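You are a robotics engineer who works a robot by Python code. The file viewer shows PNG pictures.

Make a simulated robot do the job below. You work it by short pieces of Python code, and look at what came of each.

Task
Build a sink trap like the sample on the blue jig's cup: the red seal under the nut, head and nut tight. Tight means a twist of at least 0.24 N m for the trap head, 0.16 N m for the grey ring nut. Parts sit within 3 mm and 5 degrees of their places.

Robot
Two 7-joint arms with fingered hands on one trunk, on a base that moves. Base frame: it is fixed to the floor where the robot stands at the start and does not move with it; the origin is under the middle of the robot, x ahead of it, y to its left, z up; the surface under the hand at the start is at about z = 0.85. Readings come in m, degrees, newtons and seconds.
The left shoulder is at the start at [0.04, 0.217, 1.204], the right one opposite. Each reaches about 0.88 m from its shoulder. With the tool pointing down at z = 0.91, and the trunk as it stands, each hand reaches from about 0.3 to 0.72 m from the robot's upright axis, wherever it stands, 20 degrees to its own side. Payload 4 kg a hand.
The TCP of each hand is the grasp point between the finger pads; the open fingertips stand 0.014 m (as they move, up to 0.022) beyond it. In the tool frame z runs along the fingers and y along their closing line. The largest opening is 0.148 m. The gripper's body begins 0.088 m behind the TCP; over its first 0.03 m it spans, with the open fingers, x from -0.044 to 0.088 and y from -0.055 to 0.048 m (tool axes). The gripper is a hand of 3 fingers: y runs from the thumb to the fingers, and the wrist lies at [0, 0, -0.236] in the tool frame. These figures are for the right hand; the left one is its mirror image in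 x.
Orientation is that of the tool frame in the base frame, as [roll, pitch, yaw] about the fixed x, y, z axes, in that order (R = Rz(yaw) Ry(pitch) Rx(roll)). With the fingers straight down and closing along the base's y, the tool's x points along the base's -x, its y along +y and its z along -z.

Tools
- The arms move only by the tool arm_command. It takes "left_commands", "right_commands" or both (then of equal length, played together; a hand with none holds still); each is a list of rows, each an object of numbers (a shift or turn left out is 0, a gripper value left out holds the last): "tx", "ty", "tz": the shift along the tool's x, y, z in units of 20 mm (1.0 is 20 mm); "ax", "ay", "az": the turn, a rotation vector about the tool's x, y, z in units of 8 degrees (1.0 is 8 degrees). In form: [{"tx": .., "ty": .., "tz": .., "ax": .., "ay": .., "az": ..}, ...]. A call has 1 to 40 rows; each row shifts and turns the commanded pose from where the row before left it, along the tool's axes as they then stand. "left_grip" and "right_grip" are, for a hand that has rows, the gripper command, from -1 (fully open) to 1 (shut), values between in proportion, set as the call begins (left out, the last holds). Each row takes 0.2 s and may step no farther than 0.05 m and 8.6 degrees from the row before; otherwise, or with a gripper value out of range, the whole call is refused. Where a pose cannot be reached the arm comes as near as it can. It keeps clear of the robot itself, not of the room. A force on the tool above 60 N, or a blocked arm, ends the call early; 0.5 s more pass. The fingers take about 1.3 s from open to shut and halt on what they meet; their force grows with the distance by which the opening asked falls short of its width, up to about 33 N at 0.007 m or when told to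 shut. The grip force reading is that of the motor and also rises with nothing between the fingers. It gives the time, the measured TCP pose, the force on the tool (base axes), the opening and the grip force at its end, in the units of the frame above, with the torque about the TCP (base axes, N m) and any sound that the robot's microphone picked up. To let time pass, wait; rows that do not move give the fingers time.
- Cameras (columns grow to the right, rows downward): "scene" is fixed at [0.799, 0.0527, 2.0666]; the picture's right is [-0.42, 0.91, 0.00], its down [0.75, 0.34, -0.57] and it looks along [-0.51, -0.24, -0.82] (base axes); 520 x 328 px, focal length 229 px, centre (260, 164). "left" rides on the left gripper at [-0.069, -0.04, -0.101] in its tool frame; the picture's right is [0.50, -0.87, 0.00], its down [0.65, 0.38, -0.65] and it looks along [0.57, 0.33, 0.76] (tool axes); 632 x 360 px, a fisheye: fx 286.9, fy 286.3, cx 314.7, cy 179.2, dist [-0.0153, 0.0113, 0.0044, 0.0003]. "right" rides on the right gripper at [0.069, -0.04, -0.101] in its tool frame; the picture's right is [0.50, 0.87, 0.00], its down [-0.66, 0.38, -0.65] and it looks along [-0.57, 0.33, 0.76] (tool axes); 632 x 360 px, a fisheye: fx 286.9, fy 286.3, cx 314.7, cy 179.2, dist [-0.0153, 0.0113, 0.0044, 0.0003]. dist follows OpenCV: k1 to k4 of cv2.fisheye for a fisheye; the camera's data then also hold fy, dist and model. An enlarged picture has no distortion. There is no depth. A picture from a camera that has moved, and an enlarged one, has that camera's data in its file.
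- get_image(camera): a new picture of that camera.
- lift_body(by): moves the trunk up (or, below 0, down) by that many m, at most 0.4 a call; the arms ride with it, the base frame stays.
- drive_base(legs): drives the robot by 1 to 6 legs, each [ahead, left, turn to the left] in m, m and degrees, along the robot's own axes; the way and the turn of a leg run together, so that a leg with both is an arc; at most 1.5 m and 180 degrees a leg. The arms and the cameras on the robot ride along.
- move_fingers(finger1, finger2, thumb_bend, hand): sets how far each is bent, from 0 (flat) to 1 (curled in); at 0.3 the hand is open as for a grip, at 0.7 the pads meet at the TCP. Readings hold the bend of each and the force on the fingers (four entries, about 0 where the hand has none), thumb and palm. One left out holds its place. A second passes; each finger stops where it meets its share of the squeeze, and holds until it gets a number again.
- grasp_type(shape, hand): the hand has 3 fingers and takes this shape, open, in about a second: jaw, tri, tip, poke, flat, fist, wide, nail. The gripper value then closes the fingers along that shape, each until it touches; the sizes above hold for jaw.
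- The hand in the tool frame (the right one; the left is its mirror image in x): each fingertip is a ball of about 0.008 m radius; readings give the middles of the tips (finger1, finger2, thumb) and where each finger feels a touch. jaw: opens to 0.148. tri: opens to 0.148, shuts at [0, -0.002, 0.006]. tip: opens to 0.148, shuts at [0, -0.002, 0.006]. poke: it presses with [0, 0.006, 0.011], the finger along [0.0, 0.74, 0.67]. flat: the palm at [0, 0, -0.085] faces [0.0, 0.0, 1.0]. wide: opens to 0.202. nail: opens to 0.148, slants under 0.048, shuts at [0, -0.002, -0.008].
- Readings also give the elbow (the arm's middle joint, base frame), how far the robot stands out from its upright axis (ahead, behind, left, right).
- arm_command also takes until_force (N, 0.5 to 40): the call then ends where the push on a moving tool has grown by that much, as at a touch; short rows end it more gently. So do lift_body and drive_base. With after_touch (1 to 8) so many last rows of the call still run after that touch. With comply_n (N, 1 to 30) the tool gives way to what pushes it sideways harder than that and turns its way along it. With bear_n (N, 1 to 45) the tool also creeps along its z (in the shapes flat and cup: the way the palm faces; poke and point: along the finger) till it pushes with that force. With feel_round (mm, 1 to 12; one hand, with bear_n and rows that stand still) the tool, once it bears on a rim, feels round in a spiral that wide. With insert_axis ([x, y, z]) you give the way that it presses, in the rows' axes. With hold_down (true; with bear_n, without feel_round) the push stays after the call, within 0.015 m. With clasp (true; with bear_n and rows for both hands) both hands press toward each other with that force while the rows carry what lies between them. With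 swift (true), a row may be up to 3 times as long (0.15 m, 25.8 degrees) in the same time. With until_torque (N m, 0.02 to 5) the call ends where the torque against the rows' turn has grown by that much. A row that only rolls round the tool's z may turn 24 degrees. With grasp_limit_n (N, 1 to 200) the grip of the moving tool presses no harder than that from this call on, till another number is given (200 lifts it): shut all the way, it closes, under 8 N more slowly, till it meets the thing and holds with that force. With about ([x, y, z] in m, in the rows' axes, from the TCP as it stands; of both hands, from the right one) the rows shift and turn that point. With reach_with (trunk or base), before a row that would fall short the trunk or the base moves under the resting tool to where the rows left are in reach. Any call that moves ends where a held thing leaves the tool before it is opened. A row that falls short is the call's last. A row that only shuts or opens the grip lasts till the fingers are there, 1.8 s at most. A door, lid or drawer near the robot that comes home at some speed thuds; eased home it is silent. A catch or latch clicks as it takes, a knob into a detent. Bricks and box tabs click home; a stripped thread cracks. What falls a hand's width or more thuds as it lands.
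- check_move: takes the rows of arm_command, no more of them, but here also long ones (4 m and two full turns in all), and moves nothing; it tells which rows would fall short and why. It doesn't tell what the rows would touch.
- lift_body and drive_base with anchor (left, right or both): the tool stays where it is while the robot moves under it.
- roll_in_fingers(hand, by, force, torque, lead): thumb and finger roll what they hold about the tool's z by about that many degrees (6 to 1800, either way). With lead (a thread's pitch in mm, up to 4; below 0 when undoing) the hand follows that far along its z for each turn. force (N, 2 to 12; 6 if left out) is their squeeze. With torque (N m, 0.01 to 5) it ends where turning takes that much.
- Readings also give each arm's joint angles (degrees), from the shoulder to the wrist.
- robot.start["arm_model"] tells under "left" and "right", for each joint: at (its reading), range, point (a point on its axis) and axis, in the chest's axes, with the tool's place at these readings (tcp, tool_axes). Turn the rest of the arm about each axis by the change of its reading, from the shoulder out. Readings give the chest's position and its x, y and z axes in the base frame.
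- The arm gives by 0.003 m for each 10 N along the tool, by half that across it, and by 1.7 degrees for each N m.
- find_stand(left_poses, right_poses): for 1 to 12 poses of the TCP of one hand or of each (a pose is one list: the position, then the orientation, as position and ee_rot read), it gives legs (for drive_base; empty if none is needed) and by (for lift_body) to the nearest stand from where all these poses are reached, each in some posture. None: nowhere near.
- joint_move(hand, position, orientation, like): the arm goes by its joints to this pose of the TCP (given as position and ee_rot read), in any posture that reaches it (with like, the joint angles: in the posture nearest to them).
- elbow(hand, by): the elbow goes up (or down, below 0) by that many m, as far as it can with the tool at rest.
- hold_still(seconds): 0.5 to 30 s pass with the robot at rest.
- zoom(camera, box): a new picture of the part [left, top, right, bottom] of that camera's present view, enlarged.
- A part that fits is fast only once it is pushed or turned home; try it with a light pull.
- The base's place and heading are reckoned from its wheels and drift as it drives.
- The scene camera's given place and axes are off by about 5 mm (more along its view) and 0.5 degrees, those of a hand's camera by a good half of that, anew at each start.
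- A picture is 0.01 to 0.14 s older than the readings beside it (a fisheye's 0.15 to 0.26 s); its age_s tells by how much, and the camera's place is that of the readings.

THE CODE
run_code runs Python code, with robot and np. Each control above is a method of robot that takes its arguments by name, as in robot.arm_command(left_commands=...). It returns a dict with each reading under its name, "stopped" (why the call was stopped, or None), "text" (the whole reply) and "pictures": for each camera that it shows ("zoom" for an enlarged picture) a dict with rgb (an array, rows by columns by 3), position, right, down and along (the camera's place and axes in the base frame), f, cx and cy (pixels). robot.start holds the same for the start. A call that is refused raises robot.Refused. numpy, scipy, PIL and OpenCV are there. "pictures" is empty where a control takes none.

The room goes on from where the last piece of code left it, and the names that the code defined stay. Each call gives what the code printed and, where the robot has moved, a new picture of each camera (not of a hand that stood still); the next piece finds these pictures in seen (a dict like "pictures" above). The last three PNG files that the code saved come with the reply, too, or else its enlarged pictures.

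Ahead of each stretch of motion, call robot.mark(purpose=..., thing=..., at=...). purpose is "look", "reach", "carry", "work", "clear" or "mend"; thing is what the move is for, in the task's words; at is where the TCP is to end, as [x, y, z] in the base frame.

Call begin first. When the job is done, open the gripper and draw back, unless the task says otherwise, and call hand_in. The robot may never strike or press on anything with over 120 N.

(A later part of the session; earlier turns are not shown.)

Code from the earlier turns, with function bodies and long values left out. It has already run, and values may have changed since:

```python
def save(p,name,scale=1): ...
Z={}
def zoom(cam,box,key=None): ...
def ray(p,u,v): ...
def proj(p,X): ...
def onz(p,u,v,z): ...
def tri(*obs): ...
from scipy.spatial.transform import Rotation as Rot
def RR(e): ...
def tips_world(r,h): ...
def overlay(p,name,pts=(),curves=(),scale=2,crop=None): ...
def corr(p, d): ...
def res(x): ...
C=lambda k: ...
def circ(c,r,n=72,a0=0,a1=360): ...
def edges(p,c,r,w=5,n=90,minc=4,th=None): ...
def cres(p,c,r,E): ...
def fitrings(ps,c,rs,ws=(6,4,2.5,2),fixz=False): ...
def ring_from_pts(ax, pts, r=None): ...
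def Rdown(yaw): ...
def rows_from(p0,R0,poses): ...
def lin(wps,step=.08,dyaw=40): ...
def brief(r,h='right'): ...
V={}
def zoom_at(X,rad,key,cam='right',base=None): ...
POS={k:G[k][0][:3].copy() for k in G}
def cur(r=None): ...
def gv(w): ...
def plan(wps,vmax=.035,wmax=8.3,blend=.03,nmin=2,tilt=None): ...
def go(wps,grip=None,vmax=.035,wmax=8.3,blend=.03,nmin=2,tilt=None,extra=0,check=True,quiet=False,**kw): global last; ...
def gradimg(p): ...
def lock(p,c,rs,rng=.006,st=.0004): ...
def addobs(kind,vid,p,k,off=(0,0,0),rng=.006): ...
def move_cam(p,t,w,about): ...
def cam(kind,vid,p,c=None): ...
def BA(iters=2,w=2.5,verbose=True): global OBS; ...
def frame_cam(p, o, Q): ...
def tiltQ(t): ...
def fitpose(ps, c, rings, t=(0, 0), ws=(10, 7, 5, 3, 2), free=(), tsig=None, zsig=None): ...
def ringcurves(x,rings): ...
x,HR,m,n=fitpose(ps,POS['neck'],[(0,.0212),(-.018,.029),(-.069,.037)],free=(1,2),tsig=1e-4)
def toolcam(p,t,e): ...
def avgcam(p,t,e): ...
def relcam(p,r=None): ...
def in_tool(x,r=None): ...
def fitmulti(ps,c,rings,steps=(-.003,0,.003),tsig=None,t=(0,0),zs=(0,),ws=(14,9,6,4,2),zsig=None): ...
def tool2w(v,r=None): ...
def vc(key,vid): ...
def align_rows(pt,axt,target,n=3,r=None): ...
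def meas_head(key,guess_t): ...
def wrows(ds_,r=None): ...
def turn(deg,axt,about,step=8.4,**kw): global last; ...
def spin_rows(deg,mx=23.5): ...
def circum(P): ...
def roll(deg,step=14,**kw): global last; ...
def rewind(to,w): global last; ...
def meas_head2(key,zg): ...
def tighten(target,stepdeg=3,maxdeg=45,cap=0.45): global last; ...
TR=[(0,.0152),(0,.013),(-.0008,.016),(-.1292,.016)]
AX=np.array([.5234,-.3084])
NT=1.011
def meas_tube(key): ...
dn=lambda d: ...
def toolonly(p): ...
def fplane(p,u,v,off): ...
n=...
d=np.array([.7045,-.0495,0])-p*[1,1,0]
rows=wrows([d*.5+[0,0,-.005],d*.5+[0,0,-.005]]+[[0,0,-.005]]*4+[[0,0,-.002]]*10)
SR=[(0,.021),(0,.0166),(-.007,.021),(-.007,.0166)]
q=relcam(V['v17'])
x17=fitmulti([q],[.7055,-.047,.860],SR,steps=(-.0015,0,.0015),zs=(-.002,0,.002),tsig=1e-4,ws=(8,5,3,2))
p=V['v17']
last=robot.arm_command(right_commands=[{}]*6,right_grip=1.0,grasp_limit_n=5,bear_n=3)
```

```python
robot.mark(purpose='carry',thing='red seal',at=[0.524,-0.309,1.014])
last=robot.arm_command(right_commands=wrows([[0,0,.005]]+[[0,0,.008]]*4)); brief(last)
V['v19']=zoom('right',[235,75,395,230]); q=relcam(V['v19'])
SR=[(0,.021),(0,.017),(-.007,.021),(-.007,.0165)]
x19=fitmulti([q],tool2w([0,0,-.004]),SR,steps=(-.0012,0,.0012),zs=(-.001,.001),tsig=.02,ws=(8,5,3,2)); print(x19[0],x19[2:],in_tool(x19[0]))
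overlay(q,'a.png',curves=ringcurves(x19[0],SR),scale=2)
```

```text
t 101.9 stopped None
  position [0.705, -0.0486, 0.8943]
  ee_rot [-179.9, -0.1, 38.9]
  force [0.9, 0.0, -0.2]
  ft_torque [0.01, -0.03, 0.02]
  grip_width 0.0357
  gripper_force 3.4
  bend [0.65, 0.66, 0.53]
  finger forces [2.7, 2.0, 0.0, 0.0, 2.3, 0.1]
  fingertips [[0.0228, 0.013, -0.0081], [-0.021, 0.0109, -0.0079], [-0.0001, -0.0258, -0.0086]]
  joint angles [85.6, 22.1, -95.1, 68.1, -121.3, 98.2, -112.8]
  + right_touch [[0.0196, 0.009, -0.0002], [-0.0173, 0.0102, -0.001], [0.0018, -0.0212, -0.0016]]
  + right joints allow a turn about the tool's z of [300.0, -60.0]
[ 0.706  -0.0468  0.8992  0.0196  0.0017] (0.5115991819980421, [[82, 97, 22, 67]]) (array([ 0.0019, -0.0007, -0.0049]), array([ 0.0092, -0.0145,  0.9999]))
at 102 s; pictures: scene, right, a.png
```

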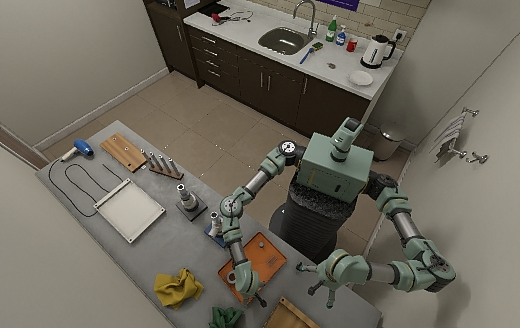

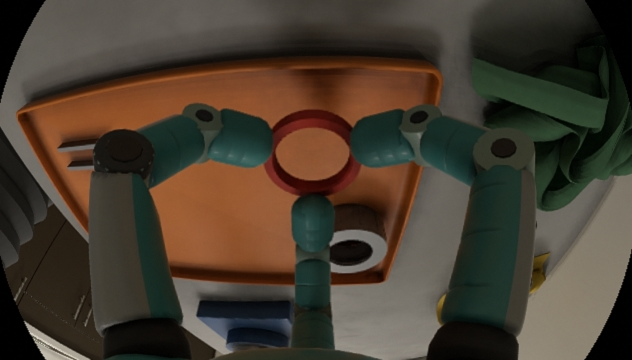

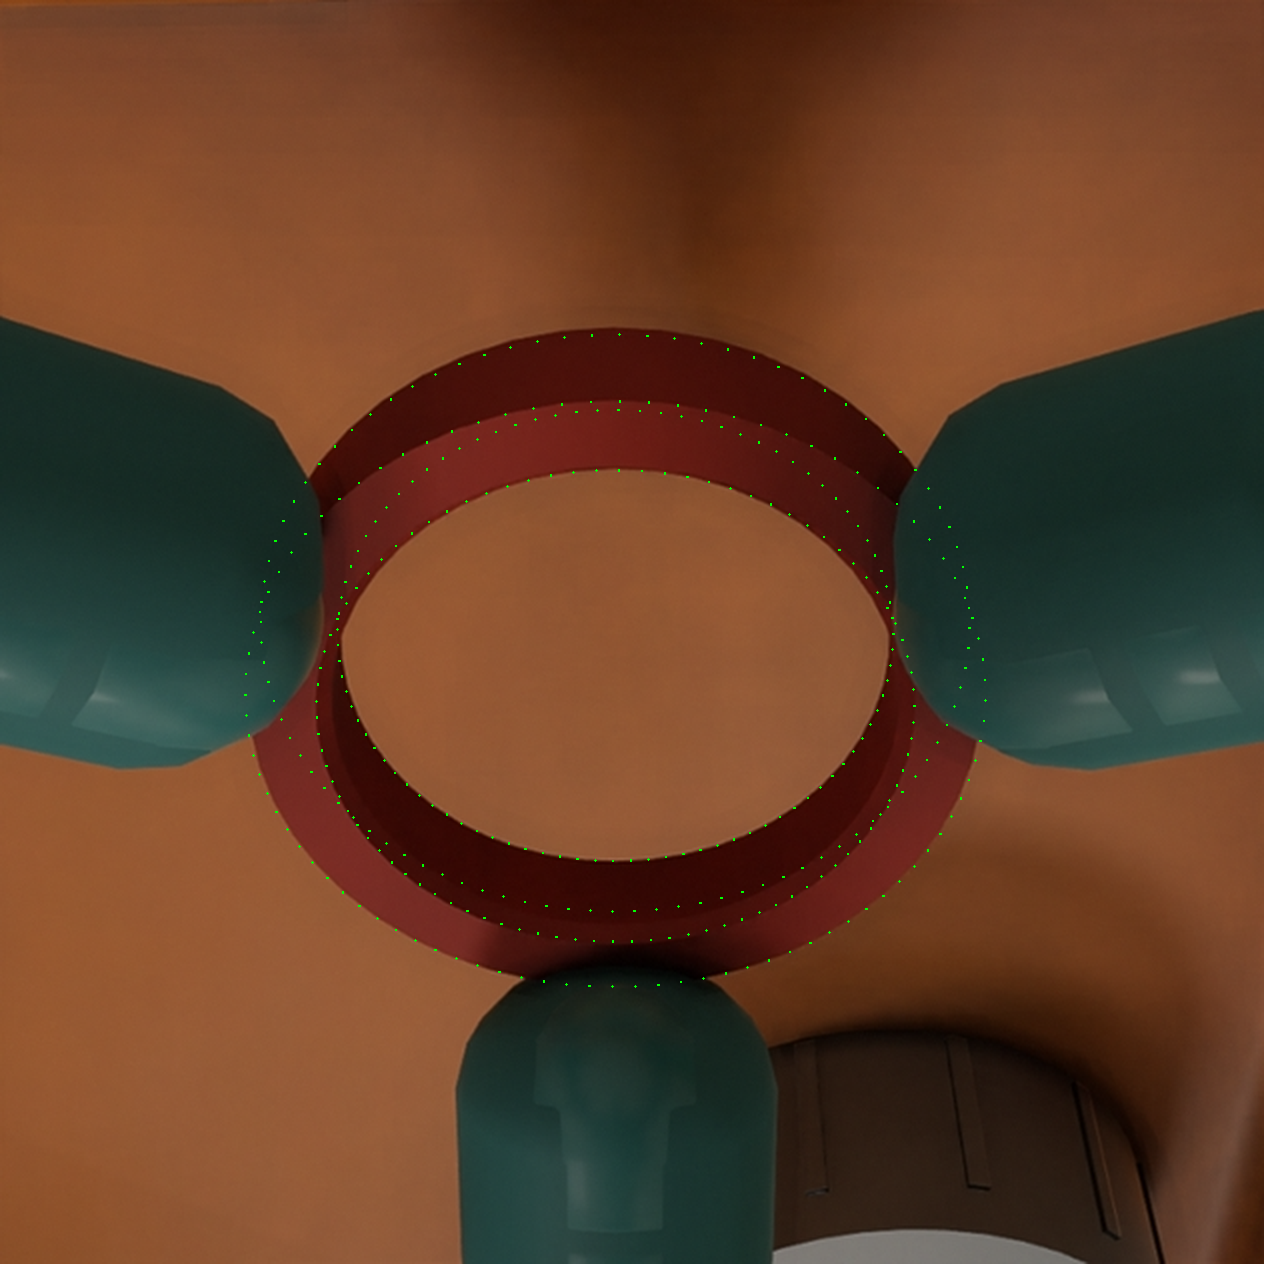

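```python
stop_t,sax=in_tool(x19[0]); p,_,y=cur()
tcp=np.r_[.5238,-.3088,1.104]-Rdown(399)@np.r_[stop_t[:2],0]
go([[.69,-.07,1.0,y],[.60,-.205,1.125,399],[.545,-.28,1.12,399],[*tcp,399]],vmax=.032,blend=.035)
def meas_seal(key,sg,tg):
    V[key]=zoom('right',[235,55,395,215]); q=relcam(V[key])
    x=fitmulti([q],tool2w(sg),SR,steps=(-.001,0,.001),tsig=.01,ws=(6,4,3,2)); print('seal',x[0],x[2:],in_tool(x[0]))
    xt=fitmulti([q],tg,TR[:3],steps=(-.002,-.001,0,.001,.002),zs=(-.001,.001),tsig=1e-3,ws=(6,4,3,2),zsig=.001); print('tube',xt[0],xt[2:])
    overlay(q,'a.png',curves=ringcurves(x[0],SR)+ringcurves(xt[0],TR[:3]),scale=2); return x[0],xt[0]
SR=[(0,.021),(0,.017),(-.0076,.021),(-.007,.0164)]
x20,xt20=meas_seal('v20',stop_t,[.5238,-.3088,1.087])
```

```text
t 105.6 stopped None
  position [0.5228, -0.3119, 1.1051]
  ee_rot [-180.0, 0.1, 38.9]
  force [0.7, -0.4, -0.8]
  ft_torque [0.03, -0.04, 0.02]
  grip_width 0.0355
  gripper_force 3.6
  bend [0.65, 0.66, 0.53]
  finger forces [1.8, 2.6, 0.0, 0.1, 2.8, 0.1]
  fingertips [[0.0219, 0.0127, -0.0089], [-0.021, 0.0109, -0.0079], [-0.0001, -0.0258, -0.0086]]
  joint angles [122.1, 68.0, -105.6, 104.2, -119.7, 125.9, -137.6]
  + right_touch [[0.0195, 0.0096, -0.0012], [-0.0178, 0.008, 0.0002], [0.0021, -0.0213, -0.0009]]
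  + right joints allow a turn about the tool's z of [330.0, -30.0]
seal [ 0.5233 -0.3106  1.1097  0.0415 -0.0475] (0.49403409229885065, [[83, 97, 47, 78]]) (array([ 0.0012, -0.0007, -0.0046]), array([ 0.0648, -0.0025,  0.9979]))
tube [ 0.5239 -0.3125  1.0862  0.0303  0.0004] (0.44500246135647914, [[65, 48, 75]])
at 106 s; pictures: scene, right, a.png
```

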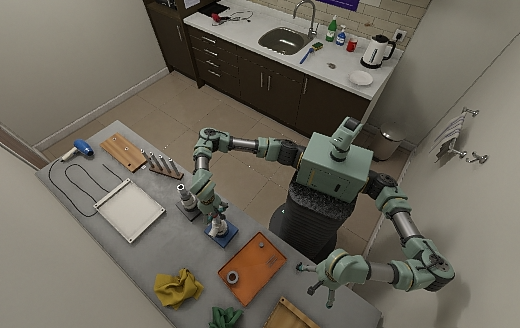

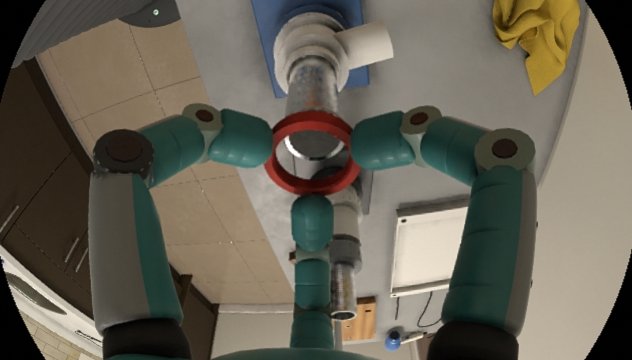

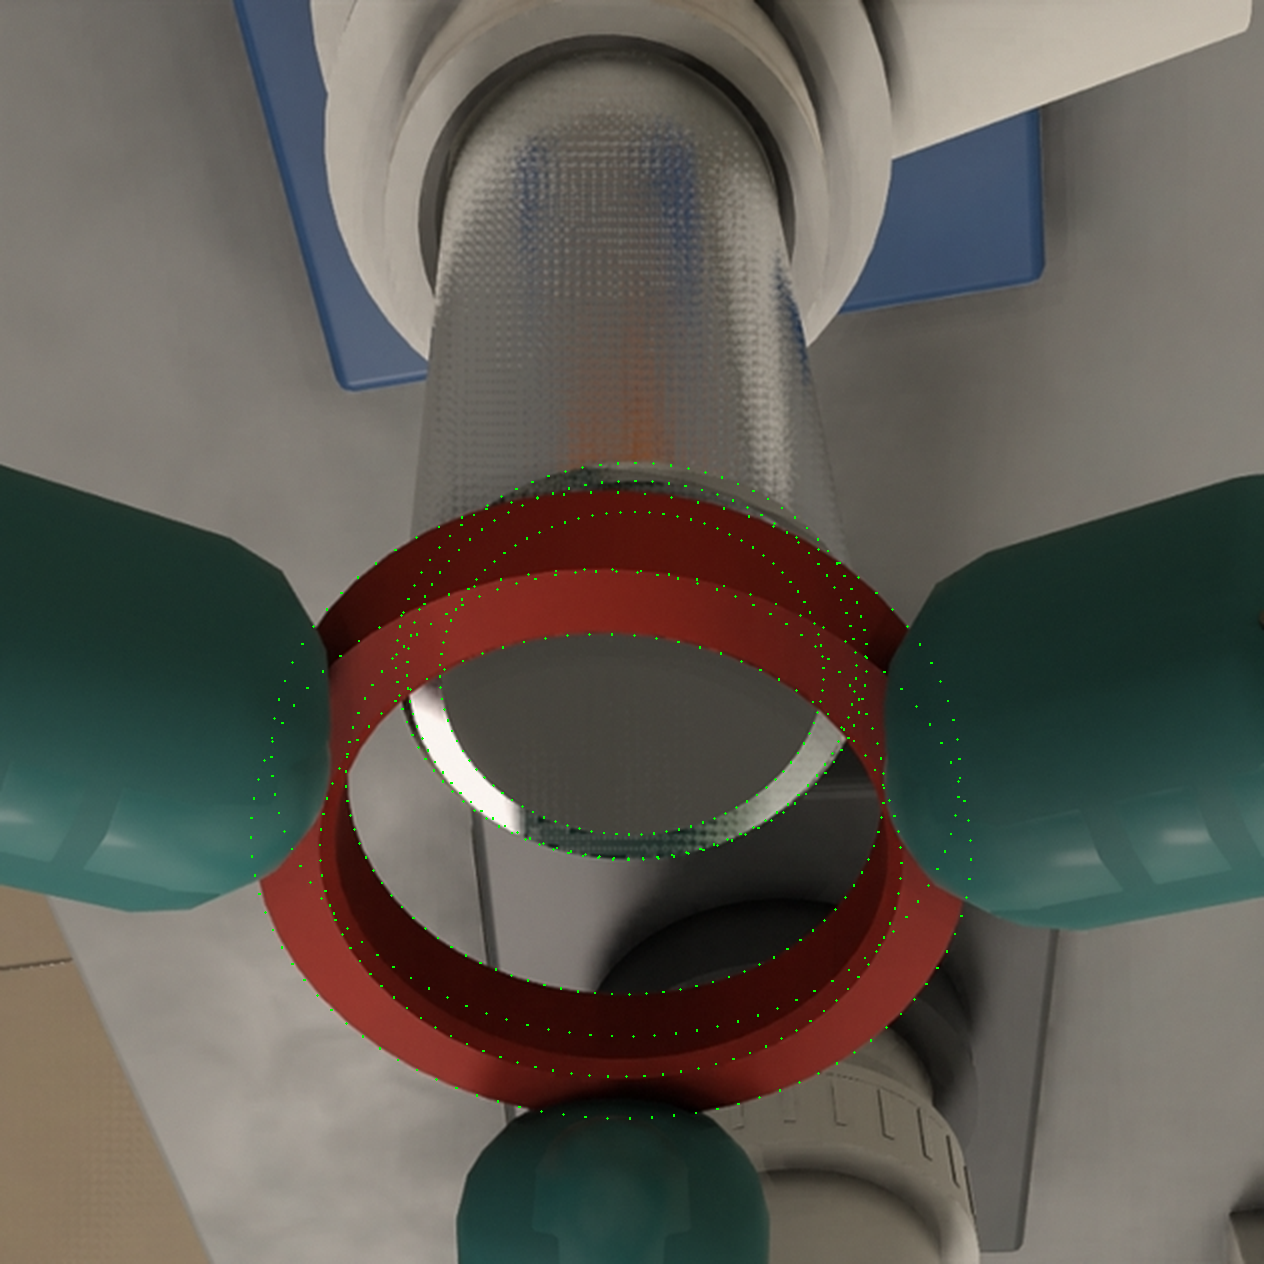

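```python
V['v20_low']=zoom('right',[255,0,400,120]); V['v20_samp']=zoom('right',[305,170,385,330])
ql=relcam(V['v20_low'])
xh20=fitmulti([ql],[.5235,-.310,NT],HR,steps=(-.0012,0,.0012),zs=(-.001,.001),tsig=1e-4,ws=(8,5,3,2),zsig=.001); print('head',xh20[0],xh20[2:])
qs=relcam(V['v20_samp'])
xs=fitmulti([qs,cam('s','s',Z['s_sample2'])],[.4715,-.5345,1.087],TR[:2],steps=(-.002,0,.002),zs=(-.002,0,.002),tsig=1e-4,ws=(6,4,3,2));print('sample top',xs[0],xs[2:])
xs1=fitmulti([qs],[.4715,-.5345,1.087],TR[:2],steps=(-.002,0,.002),zs=(-.002,0,.002),tsig=1e-4,ws=(6,4,3,2));print('sample top',xs1[0],xs1[2:])
overlay(qs,'a.png',curves=ringcurves(xs1[0],TR[:2])+[circ([*xs1[0][:2],z],r) for z,r in[(.8958,.0422),(.942,.0365),(.993,.029),(1.023,.027)]],scale=2)
overlay(ql,'b.png',curves=ringcurves(xh20[0],HR),scale=1)
```

```text
head [ 0.5222 -0.31    1.01   -0.      0.    ] (0.25385450232425427, [[74, 90, 68]])
sample top [ 0.471  -0.5353  1.0859  0.      0.    ] (0.4366121040990213, [[98, 111], [120, 120]])
sample top [ 0.4705 -0.5362  1.0855 -0.      0.    ] (0.15570410305498986, [[95, 108]])
at 106 s; pictures: a.png, b.png
```

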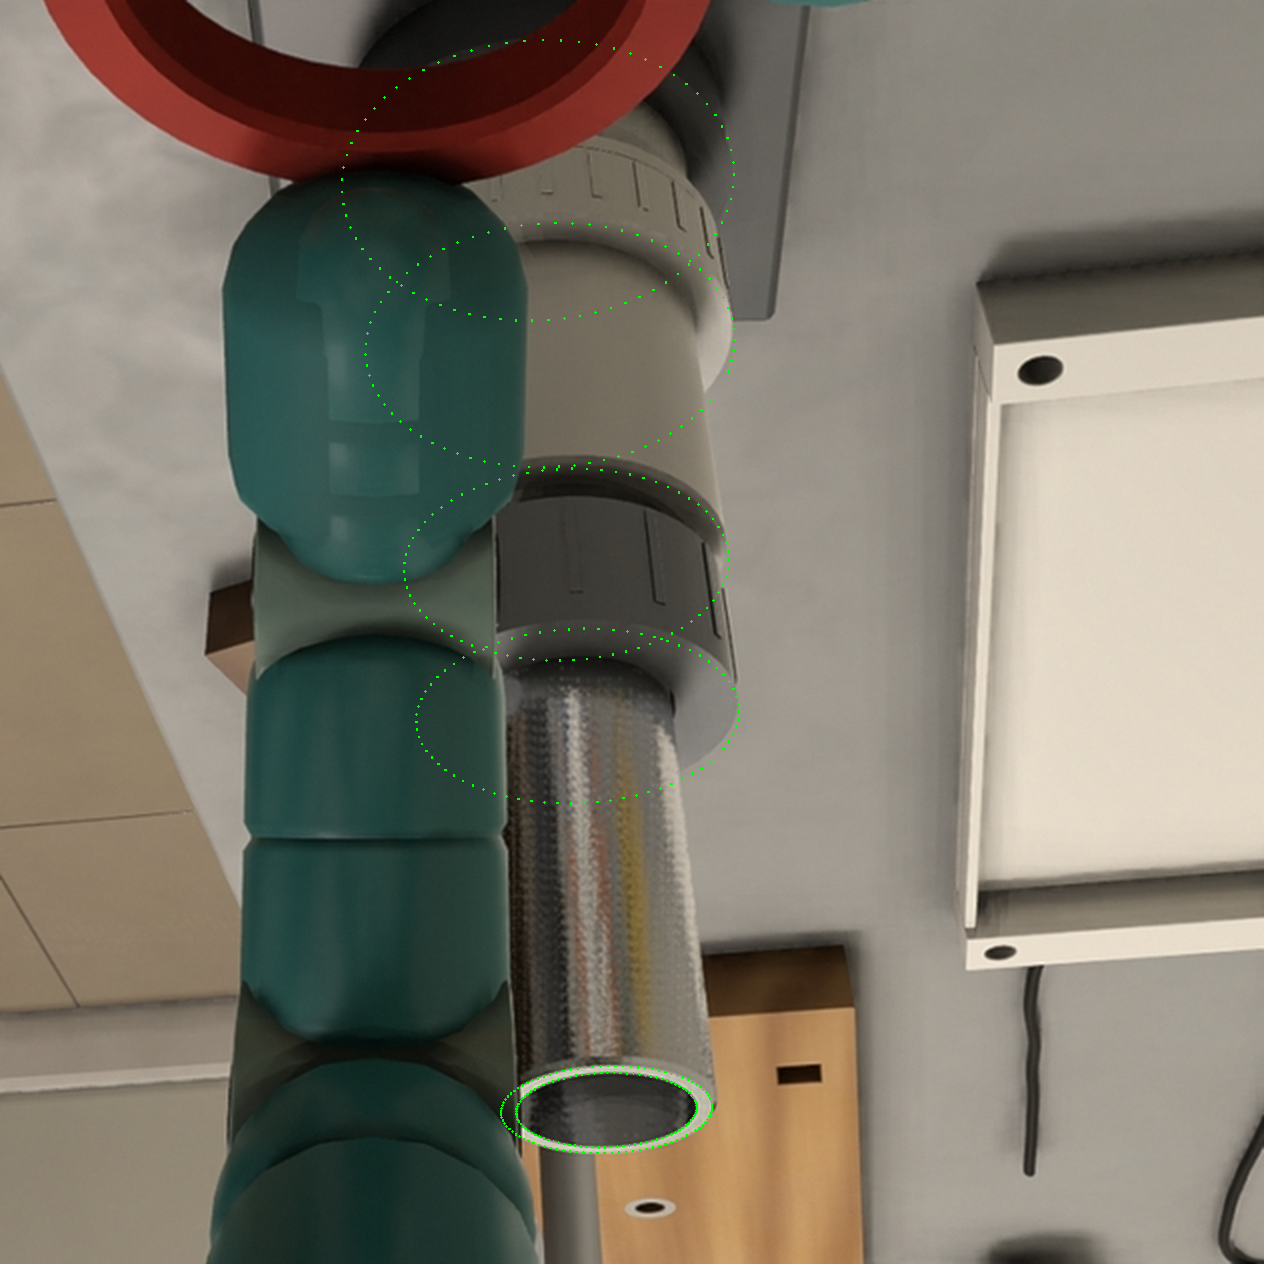

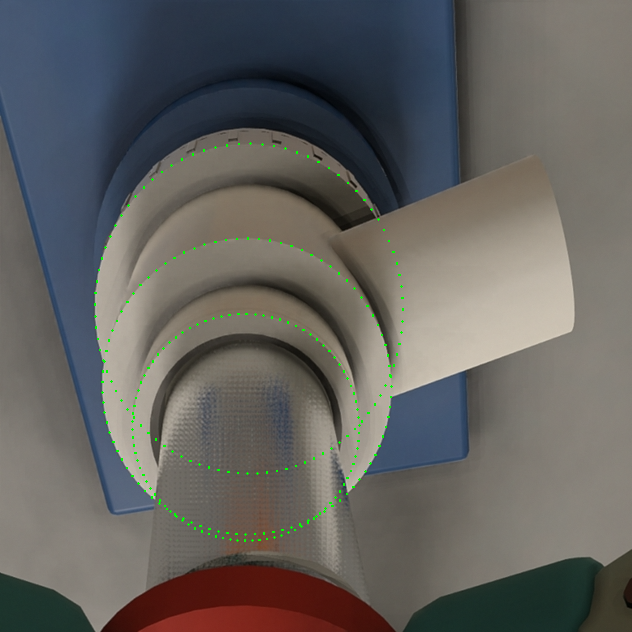

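```python
def align_rows(pt,axt,target,n=3,r=None,want=(0,0,-1.)):
    r=r or last; p0=np.array(r['right_position']); R0=RR(r['right_ee_rot']); want=np.array(want)/np.linalg.norm(want)
    a=R0@axt; a/=np.linalg.norm(a); w=np.cross(a,want); s=np.linalg.norm(w); w=w/max(s,1e-9)*np.arcsin(s)
    P0=p0+R0@pt; poses=[]
    v=np.minimum(1,np.minimum(np.arange(n)+.7,n-np.arange(n)-.3)/2.2); U=np.cumsum(v)/v.sum()
    for u in U:
        R=Rot.from_rotvec(w*u).as_matrix()@R0
        ux=min(1,u*1.3); d=np.array(target)-P0
        poses.append((P0+d*[ux,ux,u]-R@pt,R))
    return rows_from(p0,R0,poses)
stop_t,sax=in_tool(x20); sbot=stop_t+sax*.0076
tdown=np.array([-.018,.026,-1]); tdown/=np.linalg.norm(tdown)
rows=align_rows(sbot,sax,xt20[:3]-tdown*.005,n=3,want=tdown)
last=robot.arm_command(right_commands=rows); brief(last)
V['v21']=zoom('right',[235,55,395,215]); q=relcam(V['v21'])
a=RR(last['right_ee_rot'])@sax
x21=fitmulti([q],tool2w(stop_t),SR,t=(a[1],-a[0]),steps=(-.0007,0,.0007),tsig=.01,ws=(6,4,3,2)); print('seal',x21[0],x21[2:],in_tool(x21[0]))
xt21=fitmulti([q],xt20[:3],TR[:3],t=(.026,.018),steps=(-.002,-.001,0,.001,.002),zs=(-.001,.001),tsig=1e-4,ws=(6,4,3,2),zsig=.0005); print('tube',xt21[0],xt21[2:])
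print('seal bottom',x21[0][:3]+tiltQ(x21[0][3:5])@[0,0,-.0076])
overlay(q,'a.png',curves=ringcurves(x21[0],SR[:2])+ringcurves(xt21[0],TR[:3]),scale=2)
```

```text
t 106.7 stopped None
  position [0.5243, -0.3138, 1.0944]
  ee_rot [-178.5, 3.4, 39.1]
  force [0.1, -0.4, 0.0]
  ft_torque [0.0, 0.01, 0.0]
  grip_width 0.0354
  gripper_force 4.6
  bend [0.65, 0.66, 0.53]
  finger forces [2.7, 3.1, 0.1, 0.0, 3.4, 0.1]
  fingertips [[0.0219, 0.0127, -0.0089], [-0.0219, 0.0126, -0.008], [0.0, -0.0258, -0.008]]
  joint angles [121.1, 66.3, -107.6, 101.8, -119.9, 127.2, -139.6]
  + right_touch [[0.0189, 0.0091, -0.0006], [-0.017, 0.0109, 0.0002], [0.0019, -0.0227, -0.0007]]
  + right joints allow a turn about the tool's z of [330.0, -30.0]
seal [ 0.5249 -0.3122  1.0985  0.0099  0.0501] (0.5004453930669754, [[85, 97, 45, 72]]) (array([ 0.0012, -0.001 , -0.0042]), array([ 0.0266, -0.0131,  0.9996]))
tube [ 0.5256 -0.3112  1.0865  0.026   0.018 ] (0.2708522147746303, [[60, 83, 63]])
seal bottom [ 0.5245 -0.3121  1.0909]
at 107 s; pictures: scene, right, a.png
```

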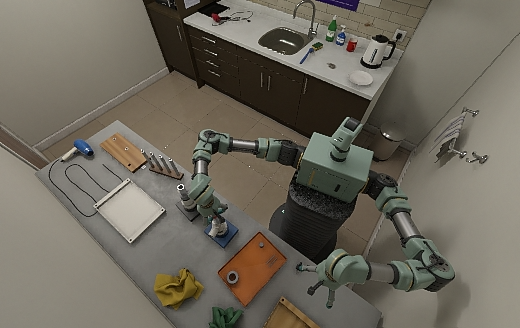

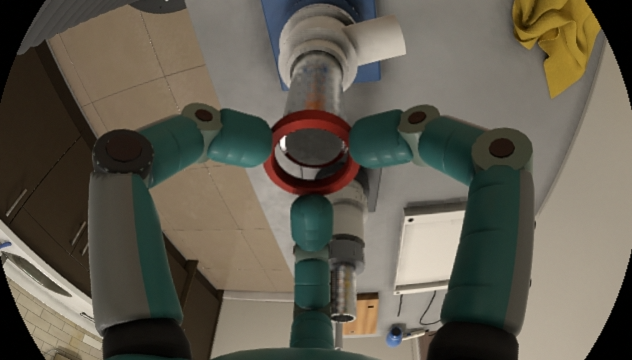

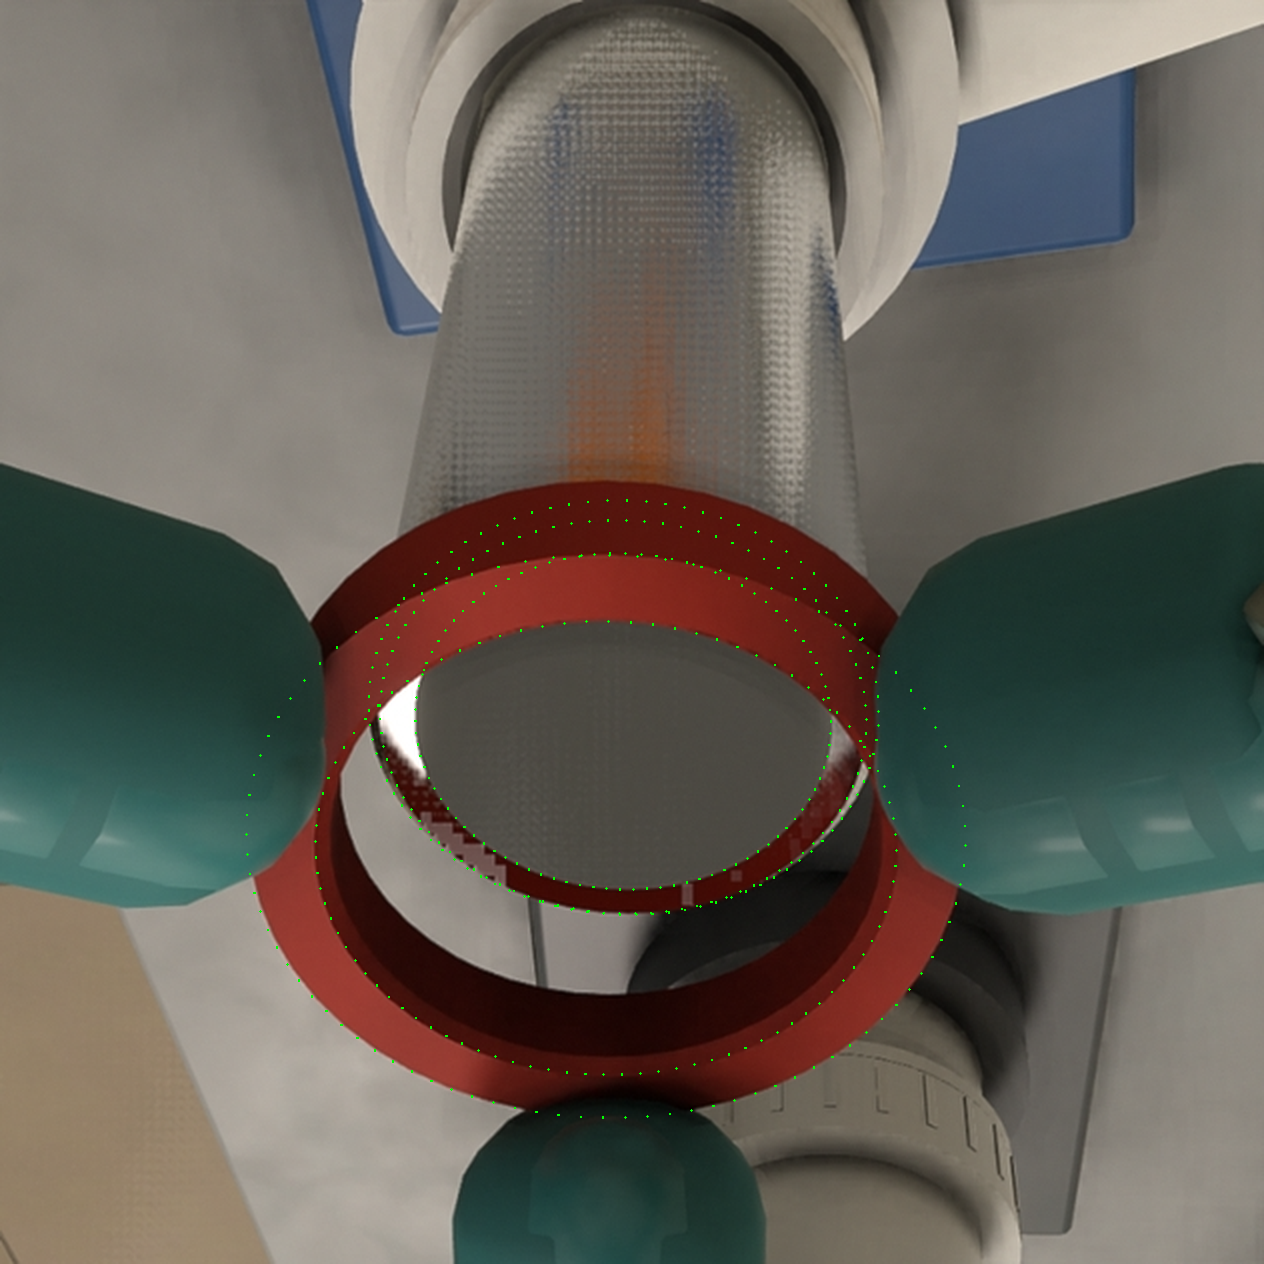

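```python
rows=wrows([[.0011,.0009,-.001]]+[tdown*.0015]*4+[tdown*.002]*5)
last=robot.arm_command(right_commands=rows,until_force=2.5); brief(last)
V['v22']=zoom('right',[235,55,395,215])
```

```text
t 109.2 stopped None
  position [0.5249, -0.312, 1.0772]
  ee_rot [-178.5, 3.4, 39.1]
  force [0.4, 0.3, 0.0]
  ft_torque [0.01, -0.03, 0.01]
  grip_width 0.0349
  gripper_force 5.0
  bend [0.65, 0.66, 0.53]
  finger forces [2.7, 3.1, 0.0, 0.1, 3.5, 0.1]
  fingertips [[0.0219, 0.0127, -0.0089], [-0.0219, 0.0126, -0.008], [0.0, -0.0258, -0.008]]
  joint angles [118.4, 66.7, -106.9, 102.9, -119.5, 124.4, -137.2]
  + right_touch [[0.0191, 0.0086, -0.0011], [-0.0168, 0.0101, 0.0005], [0.0016, -0.0221, -0.0017]]
  + right joints allow a turn about the tool's z of [330.0, -40.0]
at 109 s; pictures: scene, right, 144_zoom.png
```

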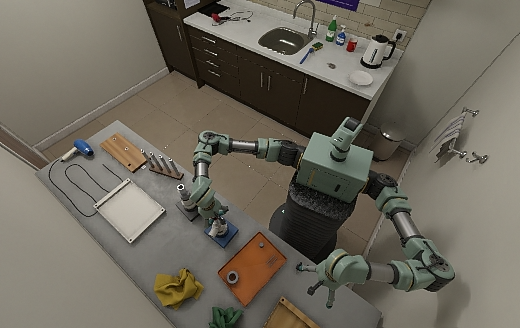

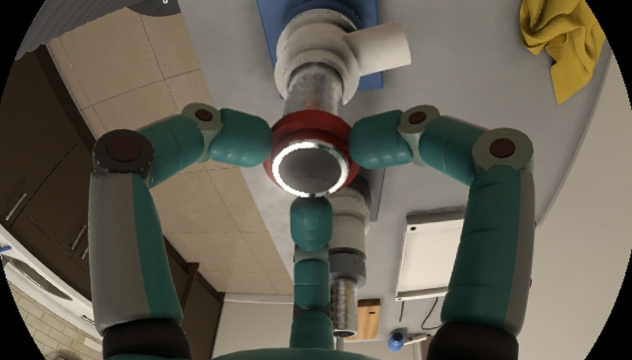

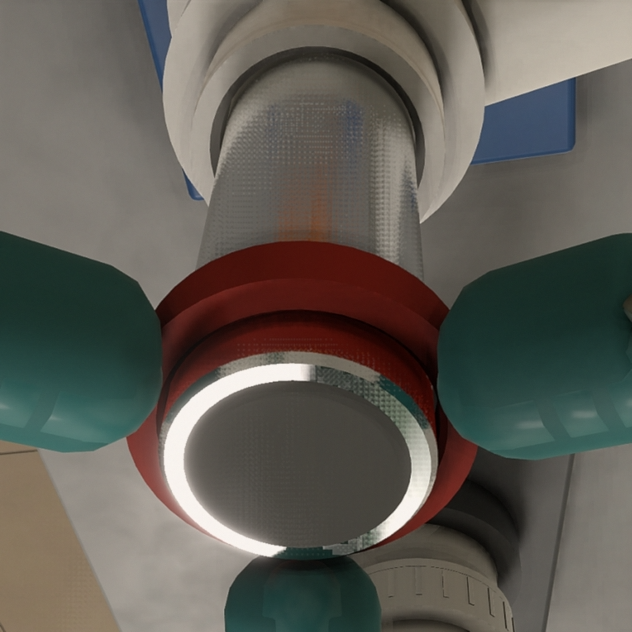

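```python
rows=wrows([tdown*.005]*11+[tdown*.002]*7)
last=robot.arm_command(right_commands=rows,until_force=3); brief(last); print('seal bottom',tool2w(sbot))
V['v23']=zoom('right',[225,45,405,215])
```

```text
t 113.0 stopped stopped in row 16 (right hand): the force on the tool changed by as much as was asked; the commanded pose now lies on the row's line, as far along as the tool got
  position [0.5232, -0.3105, 1.0152]
  ee_rot [-178.5, 3.4, 39.1]
  force [0.9, 1.6, 1.3]
  ft_torque [0.0, 0.0, 0.0]
  grip_width 0.035
  gripper_force 4.8
  bend [0.65, 0.66, 0.53]
  finger forces [4.0, 2.8, 0.1, 0.0, 3.7, 0.0]
  fingertips [[0.023, 0.0126, -0.0077], [-0.021, 0.0119, -0.0081], [-0.0002, -0.0256, -0.0083]]
  joint angles [109.6, 68.7, -105.8, 106.2, -119.3, 114.7, -130.6]
  + right_touch [[0.0181, 0.0087, -0.0012], [-0.0183, 0.0081, -0.0005], [0.0025, -0.0213, -0.0009]]
  + right joints allow a turn about the tool's z of [330.0, -40.0]
  + stopped in row 16 (right hand) the force on the tool changed by as much as was asked; the commanded pose now lies on the row's line, as far along as the tool got
seal bottom [ 0.5238 -0.3089  1.0122]
at 113 s; pictures: scene, right, 147_zoom.png
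```

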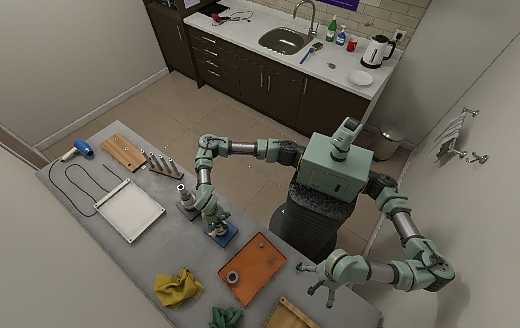

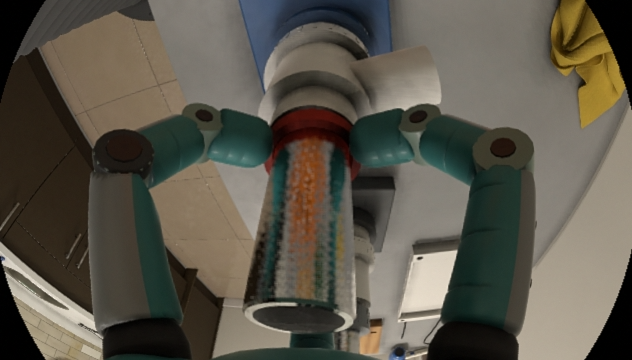

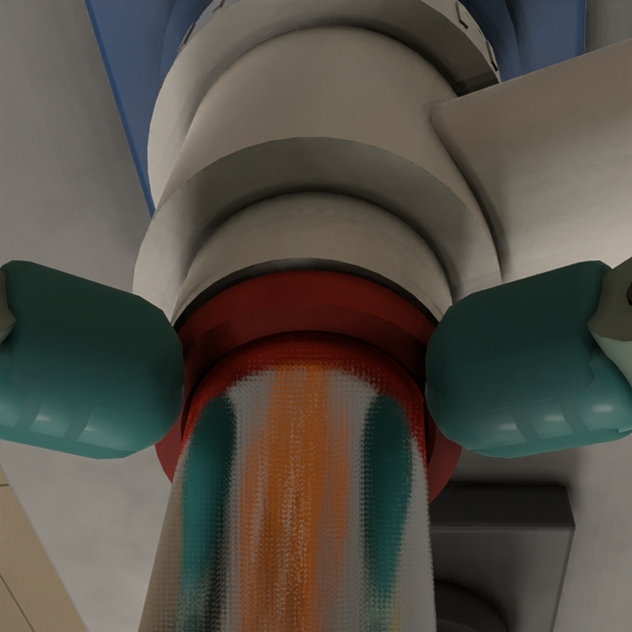

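```python
robot.mark(purpose='clear',thing='red seal',at=[0.524,-0.31,1.135])
last=robot.grasp_type(shape='jaw',hand='right')
V['v24']=zoom('right',[225,35,405,205])
nt=POS['nut']; p,_,y=cur()
robot.mark(purpose='reach',thing='grey ring nut',at=[float(nt[0]),float(nt[1]),0.878])
go([[p[0]+.001,p[1],1.14,y+4],[.585,-.25,1.14,412],[nt[0]-.005,nt[1]-.005,.97,428],[nt[0],nt[1],.903,430]],grip=gv(.066),blend=.025)
V['v25']=zoom('right',[235,45,395,200]); q=relcam(V['v25'])
NR=[(0,.027),(0,.0166),(-.024,.027)]
x25=fitmulti([q],nt,NR,steps=(-.0015,0,.0015),zs=(-.001,.001),tsig=1e-4,ws=(8,5,3,2)); print(x25[0],x25[2:],in_tool(x25[0]))
save(V['v24'],'a.png'); overlay(q,'b.png',curves=ringcurves(x25[0],NR),scale=1)
```

```text
t 117.6 stopped None
  position [0.6948, -0.144, 0.903]
  ee_rot [-179.9, 0.2, 70.1]
  force [0.0, 0.3, 0.6]
  ft_torque [-0.02, -0.03, 0.01]
  grip_width 0.0657
  gripper_force 0.0
  bend [0.52, 0.52, 0.52]
  finger forces [0.0, 0.1, 0.0, 0.0, 0.1, 0.1]
  fingertips [[0.036, 0.0199, 0.0061], [-0.0352, 0.0205, 0.0058], [0.0001, -0.0411, 0.0062]]
  joint angles [89.2, 33.3, -100.5, 72.9, -116.2, 95.1, -149.5]
  + right joints allow a turn about the tool's z of [340.0, -20.0]
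[ 0.695  -0.1444  0.8776 -0.     -0.    ] (0.2533993174213477, [[118, 120, 41]]) (array([-0.0002,  0.0004,  0.0254]), array([0.0035, 0.0018, 1.    ]))
at 118 s; pictures: scene, right, a.png, b.png
```

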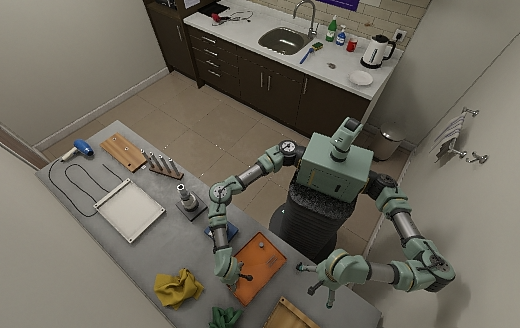

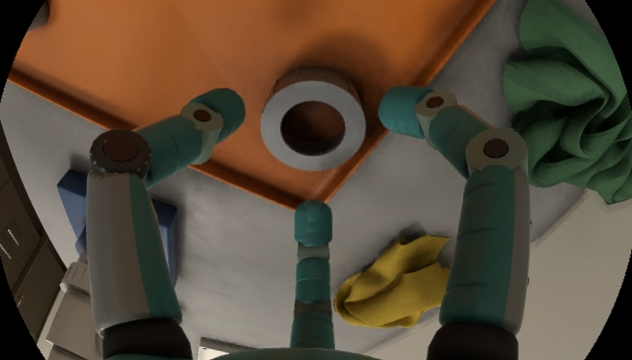

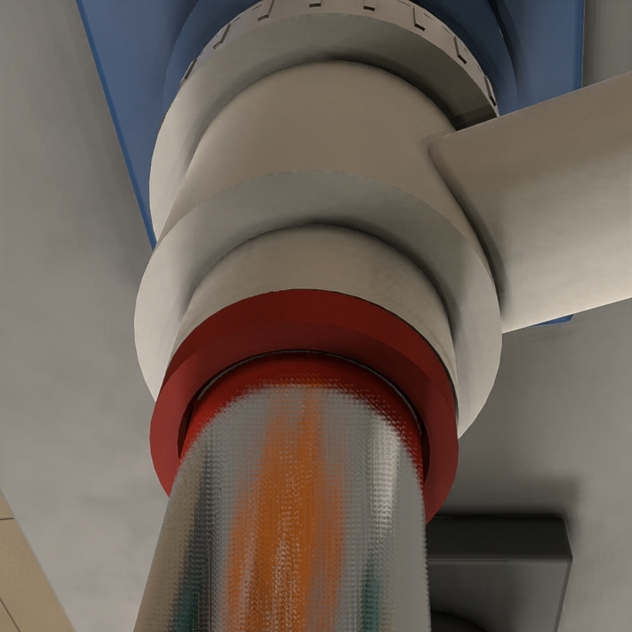

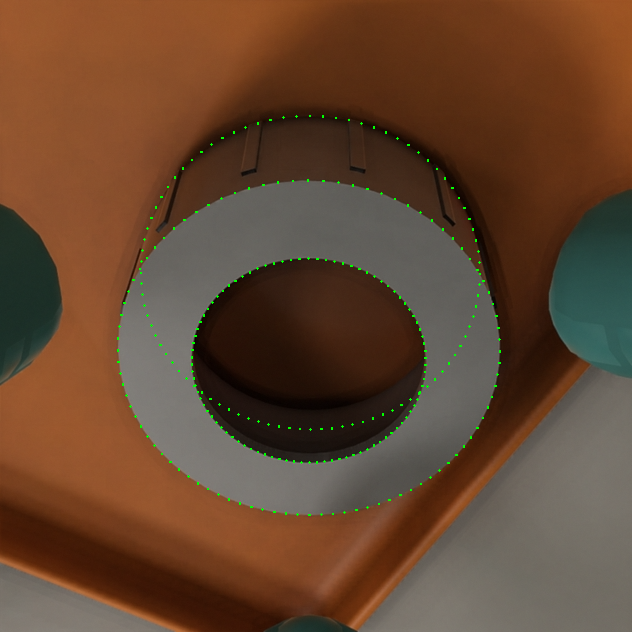

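```python
rows=wrows([[0,-.0002,-.005]]*5+[[0,0,-.002]]*2)
last=robot.arm_command(right_commands=rows,until_force=3); brief(last)
if not last['stopped']:
    last=robot.arm_command(right_commands=[{}],right_grip=1.0,grasp_limit_n=14); brief(last); print(circum(last['right_fingertips']))
    V['v26']=zoom('right',[225,65,405,235]); q=relcam(V['v26'])
    x26=fitmulti([q],tool2w([0,0,-.004]),NR,steps=(-.0015,0,.0015),zs=(-.001,.001),tsig=.01,ws=(8,5,3,2)); print(x26[0],x26[2:],in_tool(x26[0]))
    overlay(q,'b.png',curves=ringcurves(x26[0],NR),scale=1)
```

```text
t 119.5 stopped None
  position [0.6953, -0.1453, 0.8742]
  ee_rot [-179.9, 0.2, 70.1]
  force [-0.2, -0.2, -0.7]
  ft_torque [-0.01, 0.0, -0.02]
  grip_width 0.0657
  gripper_force 0.1
  bend [0.52, 0.52, 0.52]
  finger forces [0.0, 0.1, 0.0, 0.1, 0.1, 0.0]
  fingertips [[0.036, 0.0199, 0.0061], [-0.0352, 0.0205, 0.0058], [0.0001, -0.0411, 0.0062]]
  joint angles [86.2, 32.8, -100.5, 71.3, -116.6, 92.1, -149.0]
  + right joints allow a turn about the tool's z of [340.0, -20.0]
t 120.8 stopped None
  position [0.6954, -0.1452, 0.8741]
  ee_rot [-179.9, 0.2, 70.1]
  force [0.1, 1.1, 0.0]
  ft_torque [0.0, -0.01, 0.0]
  grip_width 0.0507
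  gripper_force 13.8
  bend [0.57, 0.57, 0.56]
  finger forces [12.2, 11.5, 0.0, 0.0, 11.8, 0.1]
  fingertips [[0.0267, 0.0162, 0.0051], [-0.0273, 0.0163, 0.0048], [-0.0007, -0.0314, 0.005]]
  joint angles [86.1, 32.7, -100.4, 71.3, -116.6, 92.1, -149.0]
  + left_mean force [0.06, -0.22, 0.1]
  + right_mean force [-0.2, 0.22, 0.05]
  + right_touch [[0.0226, 0.0131, 0.0051], [-0.0227, 0.0129, 0.0051], [0.0005, -0.027, 0.0047]]
  + right joints allow a turn about the tool's z of [340.0, -20.0]
(array([-0.0003,  0.0001]), np.float64(0.03147530190759702))
[ 0.6955 -0.1451  0.8802  0.0038  0.0038] (0.2527399934990848, [[120, 120, 45]]) (array([ 0.    ,  0.    , -0.0061]), array([ 0.0058, -0.0031,  1.    ]))
at 121 s; pictures: scene, right, b.png
```

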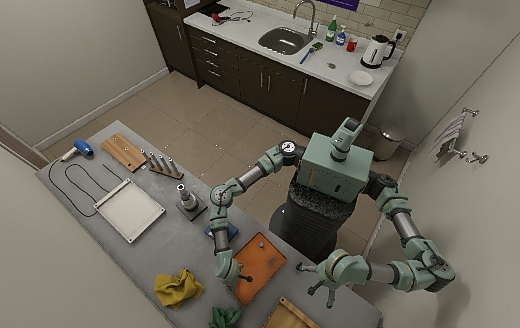

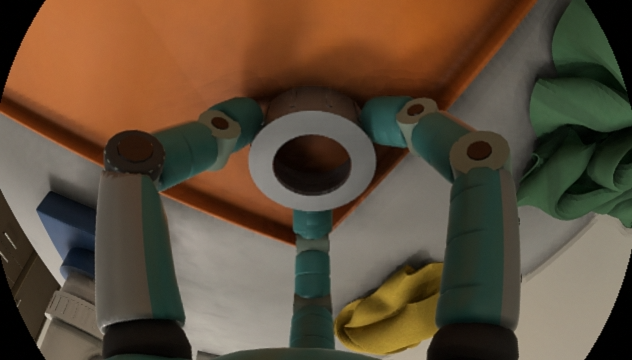

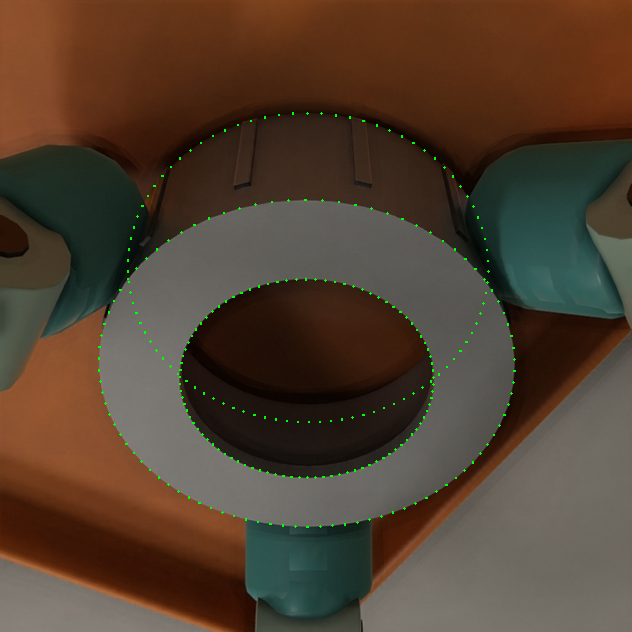

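```python
ntop,nax=in_tool(x26[0]); p,_,y=cur()
robot.mark(purpose='carry',thing='grey ring nut',at=[0.524,-0.309,1.026])
go([[p[0],p[1],.93,y],[.675,-.165,1.03,y],[.595,-.24,1.14,427],[.545,-.29,1.135,425],[.525,-.311,1.119,425]],vmax=.033,blend=.03)
def meas_nut(key,tg):
    V[key]=zoom('right',[225,55,405,225]); V[key+'_low']=zoom('right',[255,0,385,120]); q=relcam(V[key]); ql=relcam(V[key+'_low'])
    x=fitmulti([q],tool2w(ntop),NR,steps=(-.001,0,.001),tsig=.01,ws=(8,5,3,2)); print('nut',x[0],x[2:],in_tool(x[0]))
    xh=fitmulti([ql],[*AX,NT],HR[1:]+[(.0076,.021)],steps=(-.0015,0,.0015),zs=(-.001,.001),tsig=1e-4,ws=(8,5,3,2),zsig=.001); print('head',xh[0],xh[2:])
    return q,ql,x[0],xh[0]
q,ql,x27,xh27=meas_nut('v27',None)
tg=xh27[:3]+[.0017,-.0025,.0762]
overlay(q,'a.png',curves=ringcurves(x27,NR)+[circ(tg,r) for r in(.0152,.013)],scale=2); overlay(ql,'b.png',curves=ringcurves(xh27,HR+[(.0076,.021)]),scale=1)
```

```text
t 124.3 stopped None
  position [0.5236, -0.3114, 1.12]
  ee_rot [-180.0, 0.0, 65.2]
  force [0.2, -0.5, -1.2]
  ft_torque [0.0, 0.02, 0.03]
  grip_width 0.0503
  gripper_force 13.9
  bend [0.57, 0.57, 0.56]
  finger forces [12.9, 11.4, 0.0, 0.0, 12.8, 0.0]
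  fingertips [[0.0291, 0.0153, 0.0055], [-0.0273, 0.0155, 0.0047], [-0.0007, -0.0314, 0.005]]
  joint angles [127.6, 66.7, -110.3, 102.6, -117.3, 125.9, -164.8]
  + right_touch [[0.0233, 0.013, 0.0061], [-0.0232, 0.0133, 0.0046], [0.0007, -0.0272, 0.005]]
  + right joints allow a turn about the tool's z of [360.0, -10.0]
nut [ 0.5236 -0.311   1.1263  0.004   0.0007] (0.2531872649931334, [[118, 120, 44]]) (array([ 0.0004, -0.0002, -0.0063]), array([ 0.0033, -0.0023,  1.    ]))
head [ 0.5216 -0.3086  1.0103 -0.     -0.    ] (0.5090846517000011, [[92, 75, 63]])
at 124 s; pictures: scene, right, a.png, b.png
```

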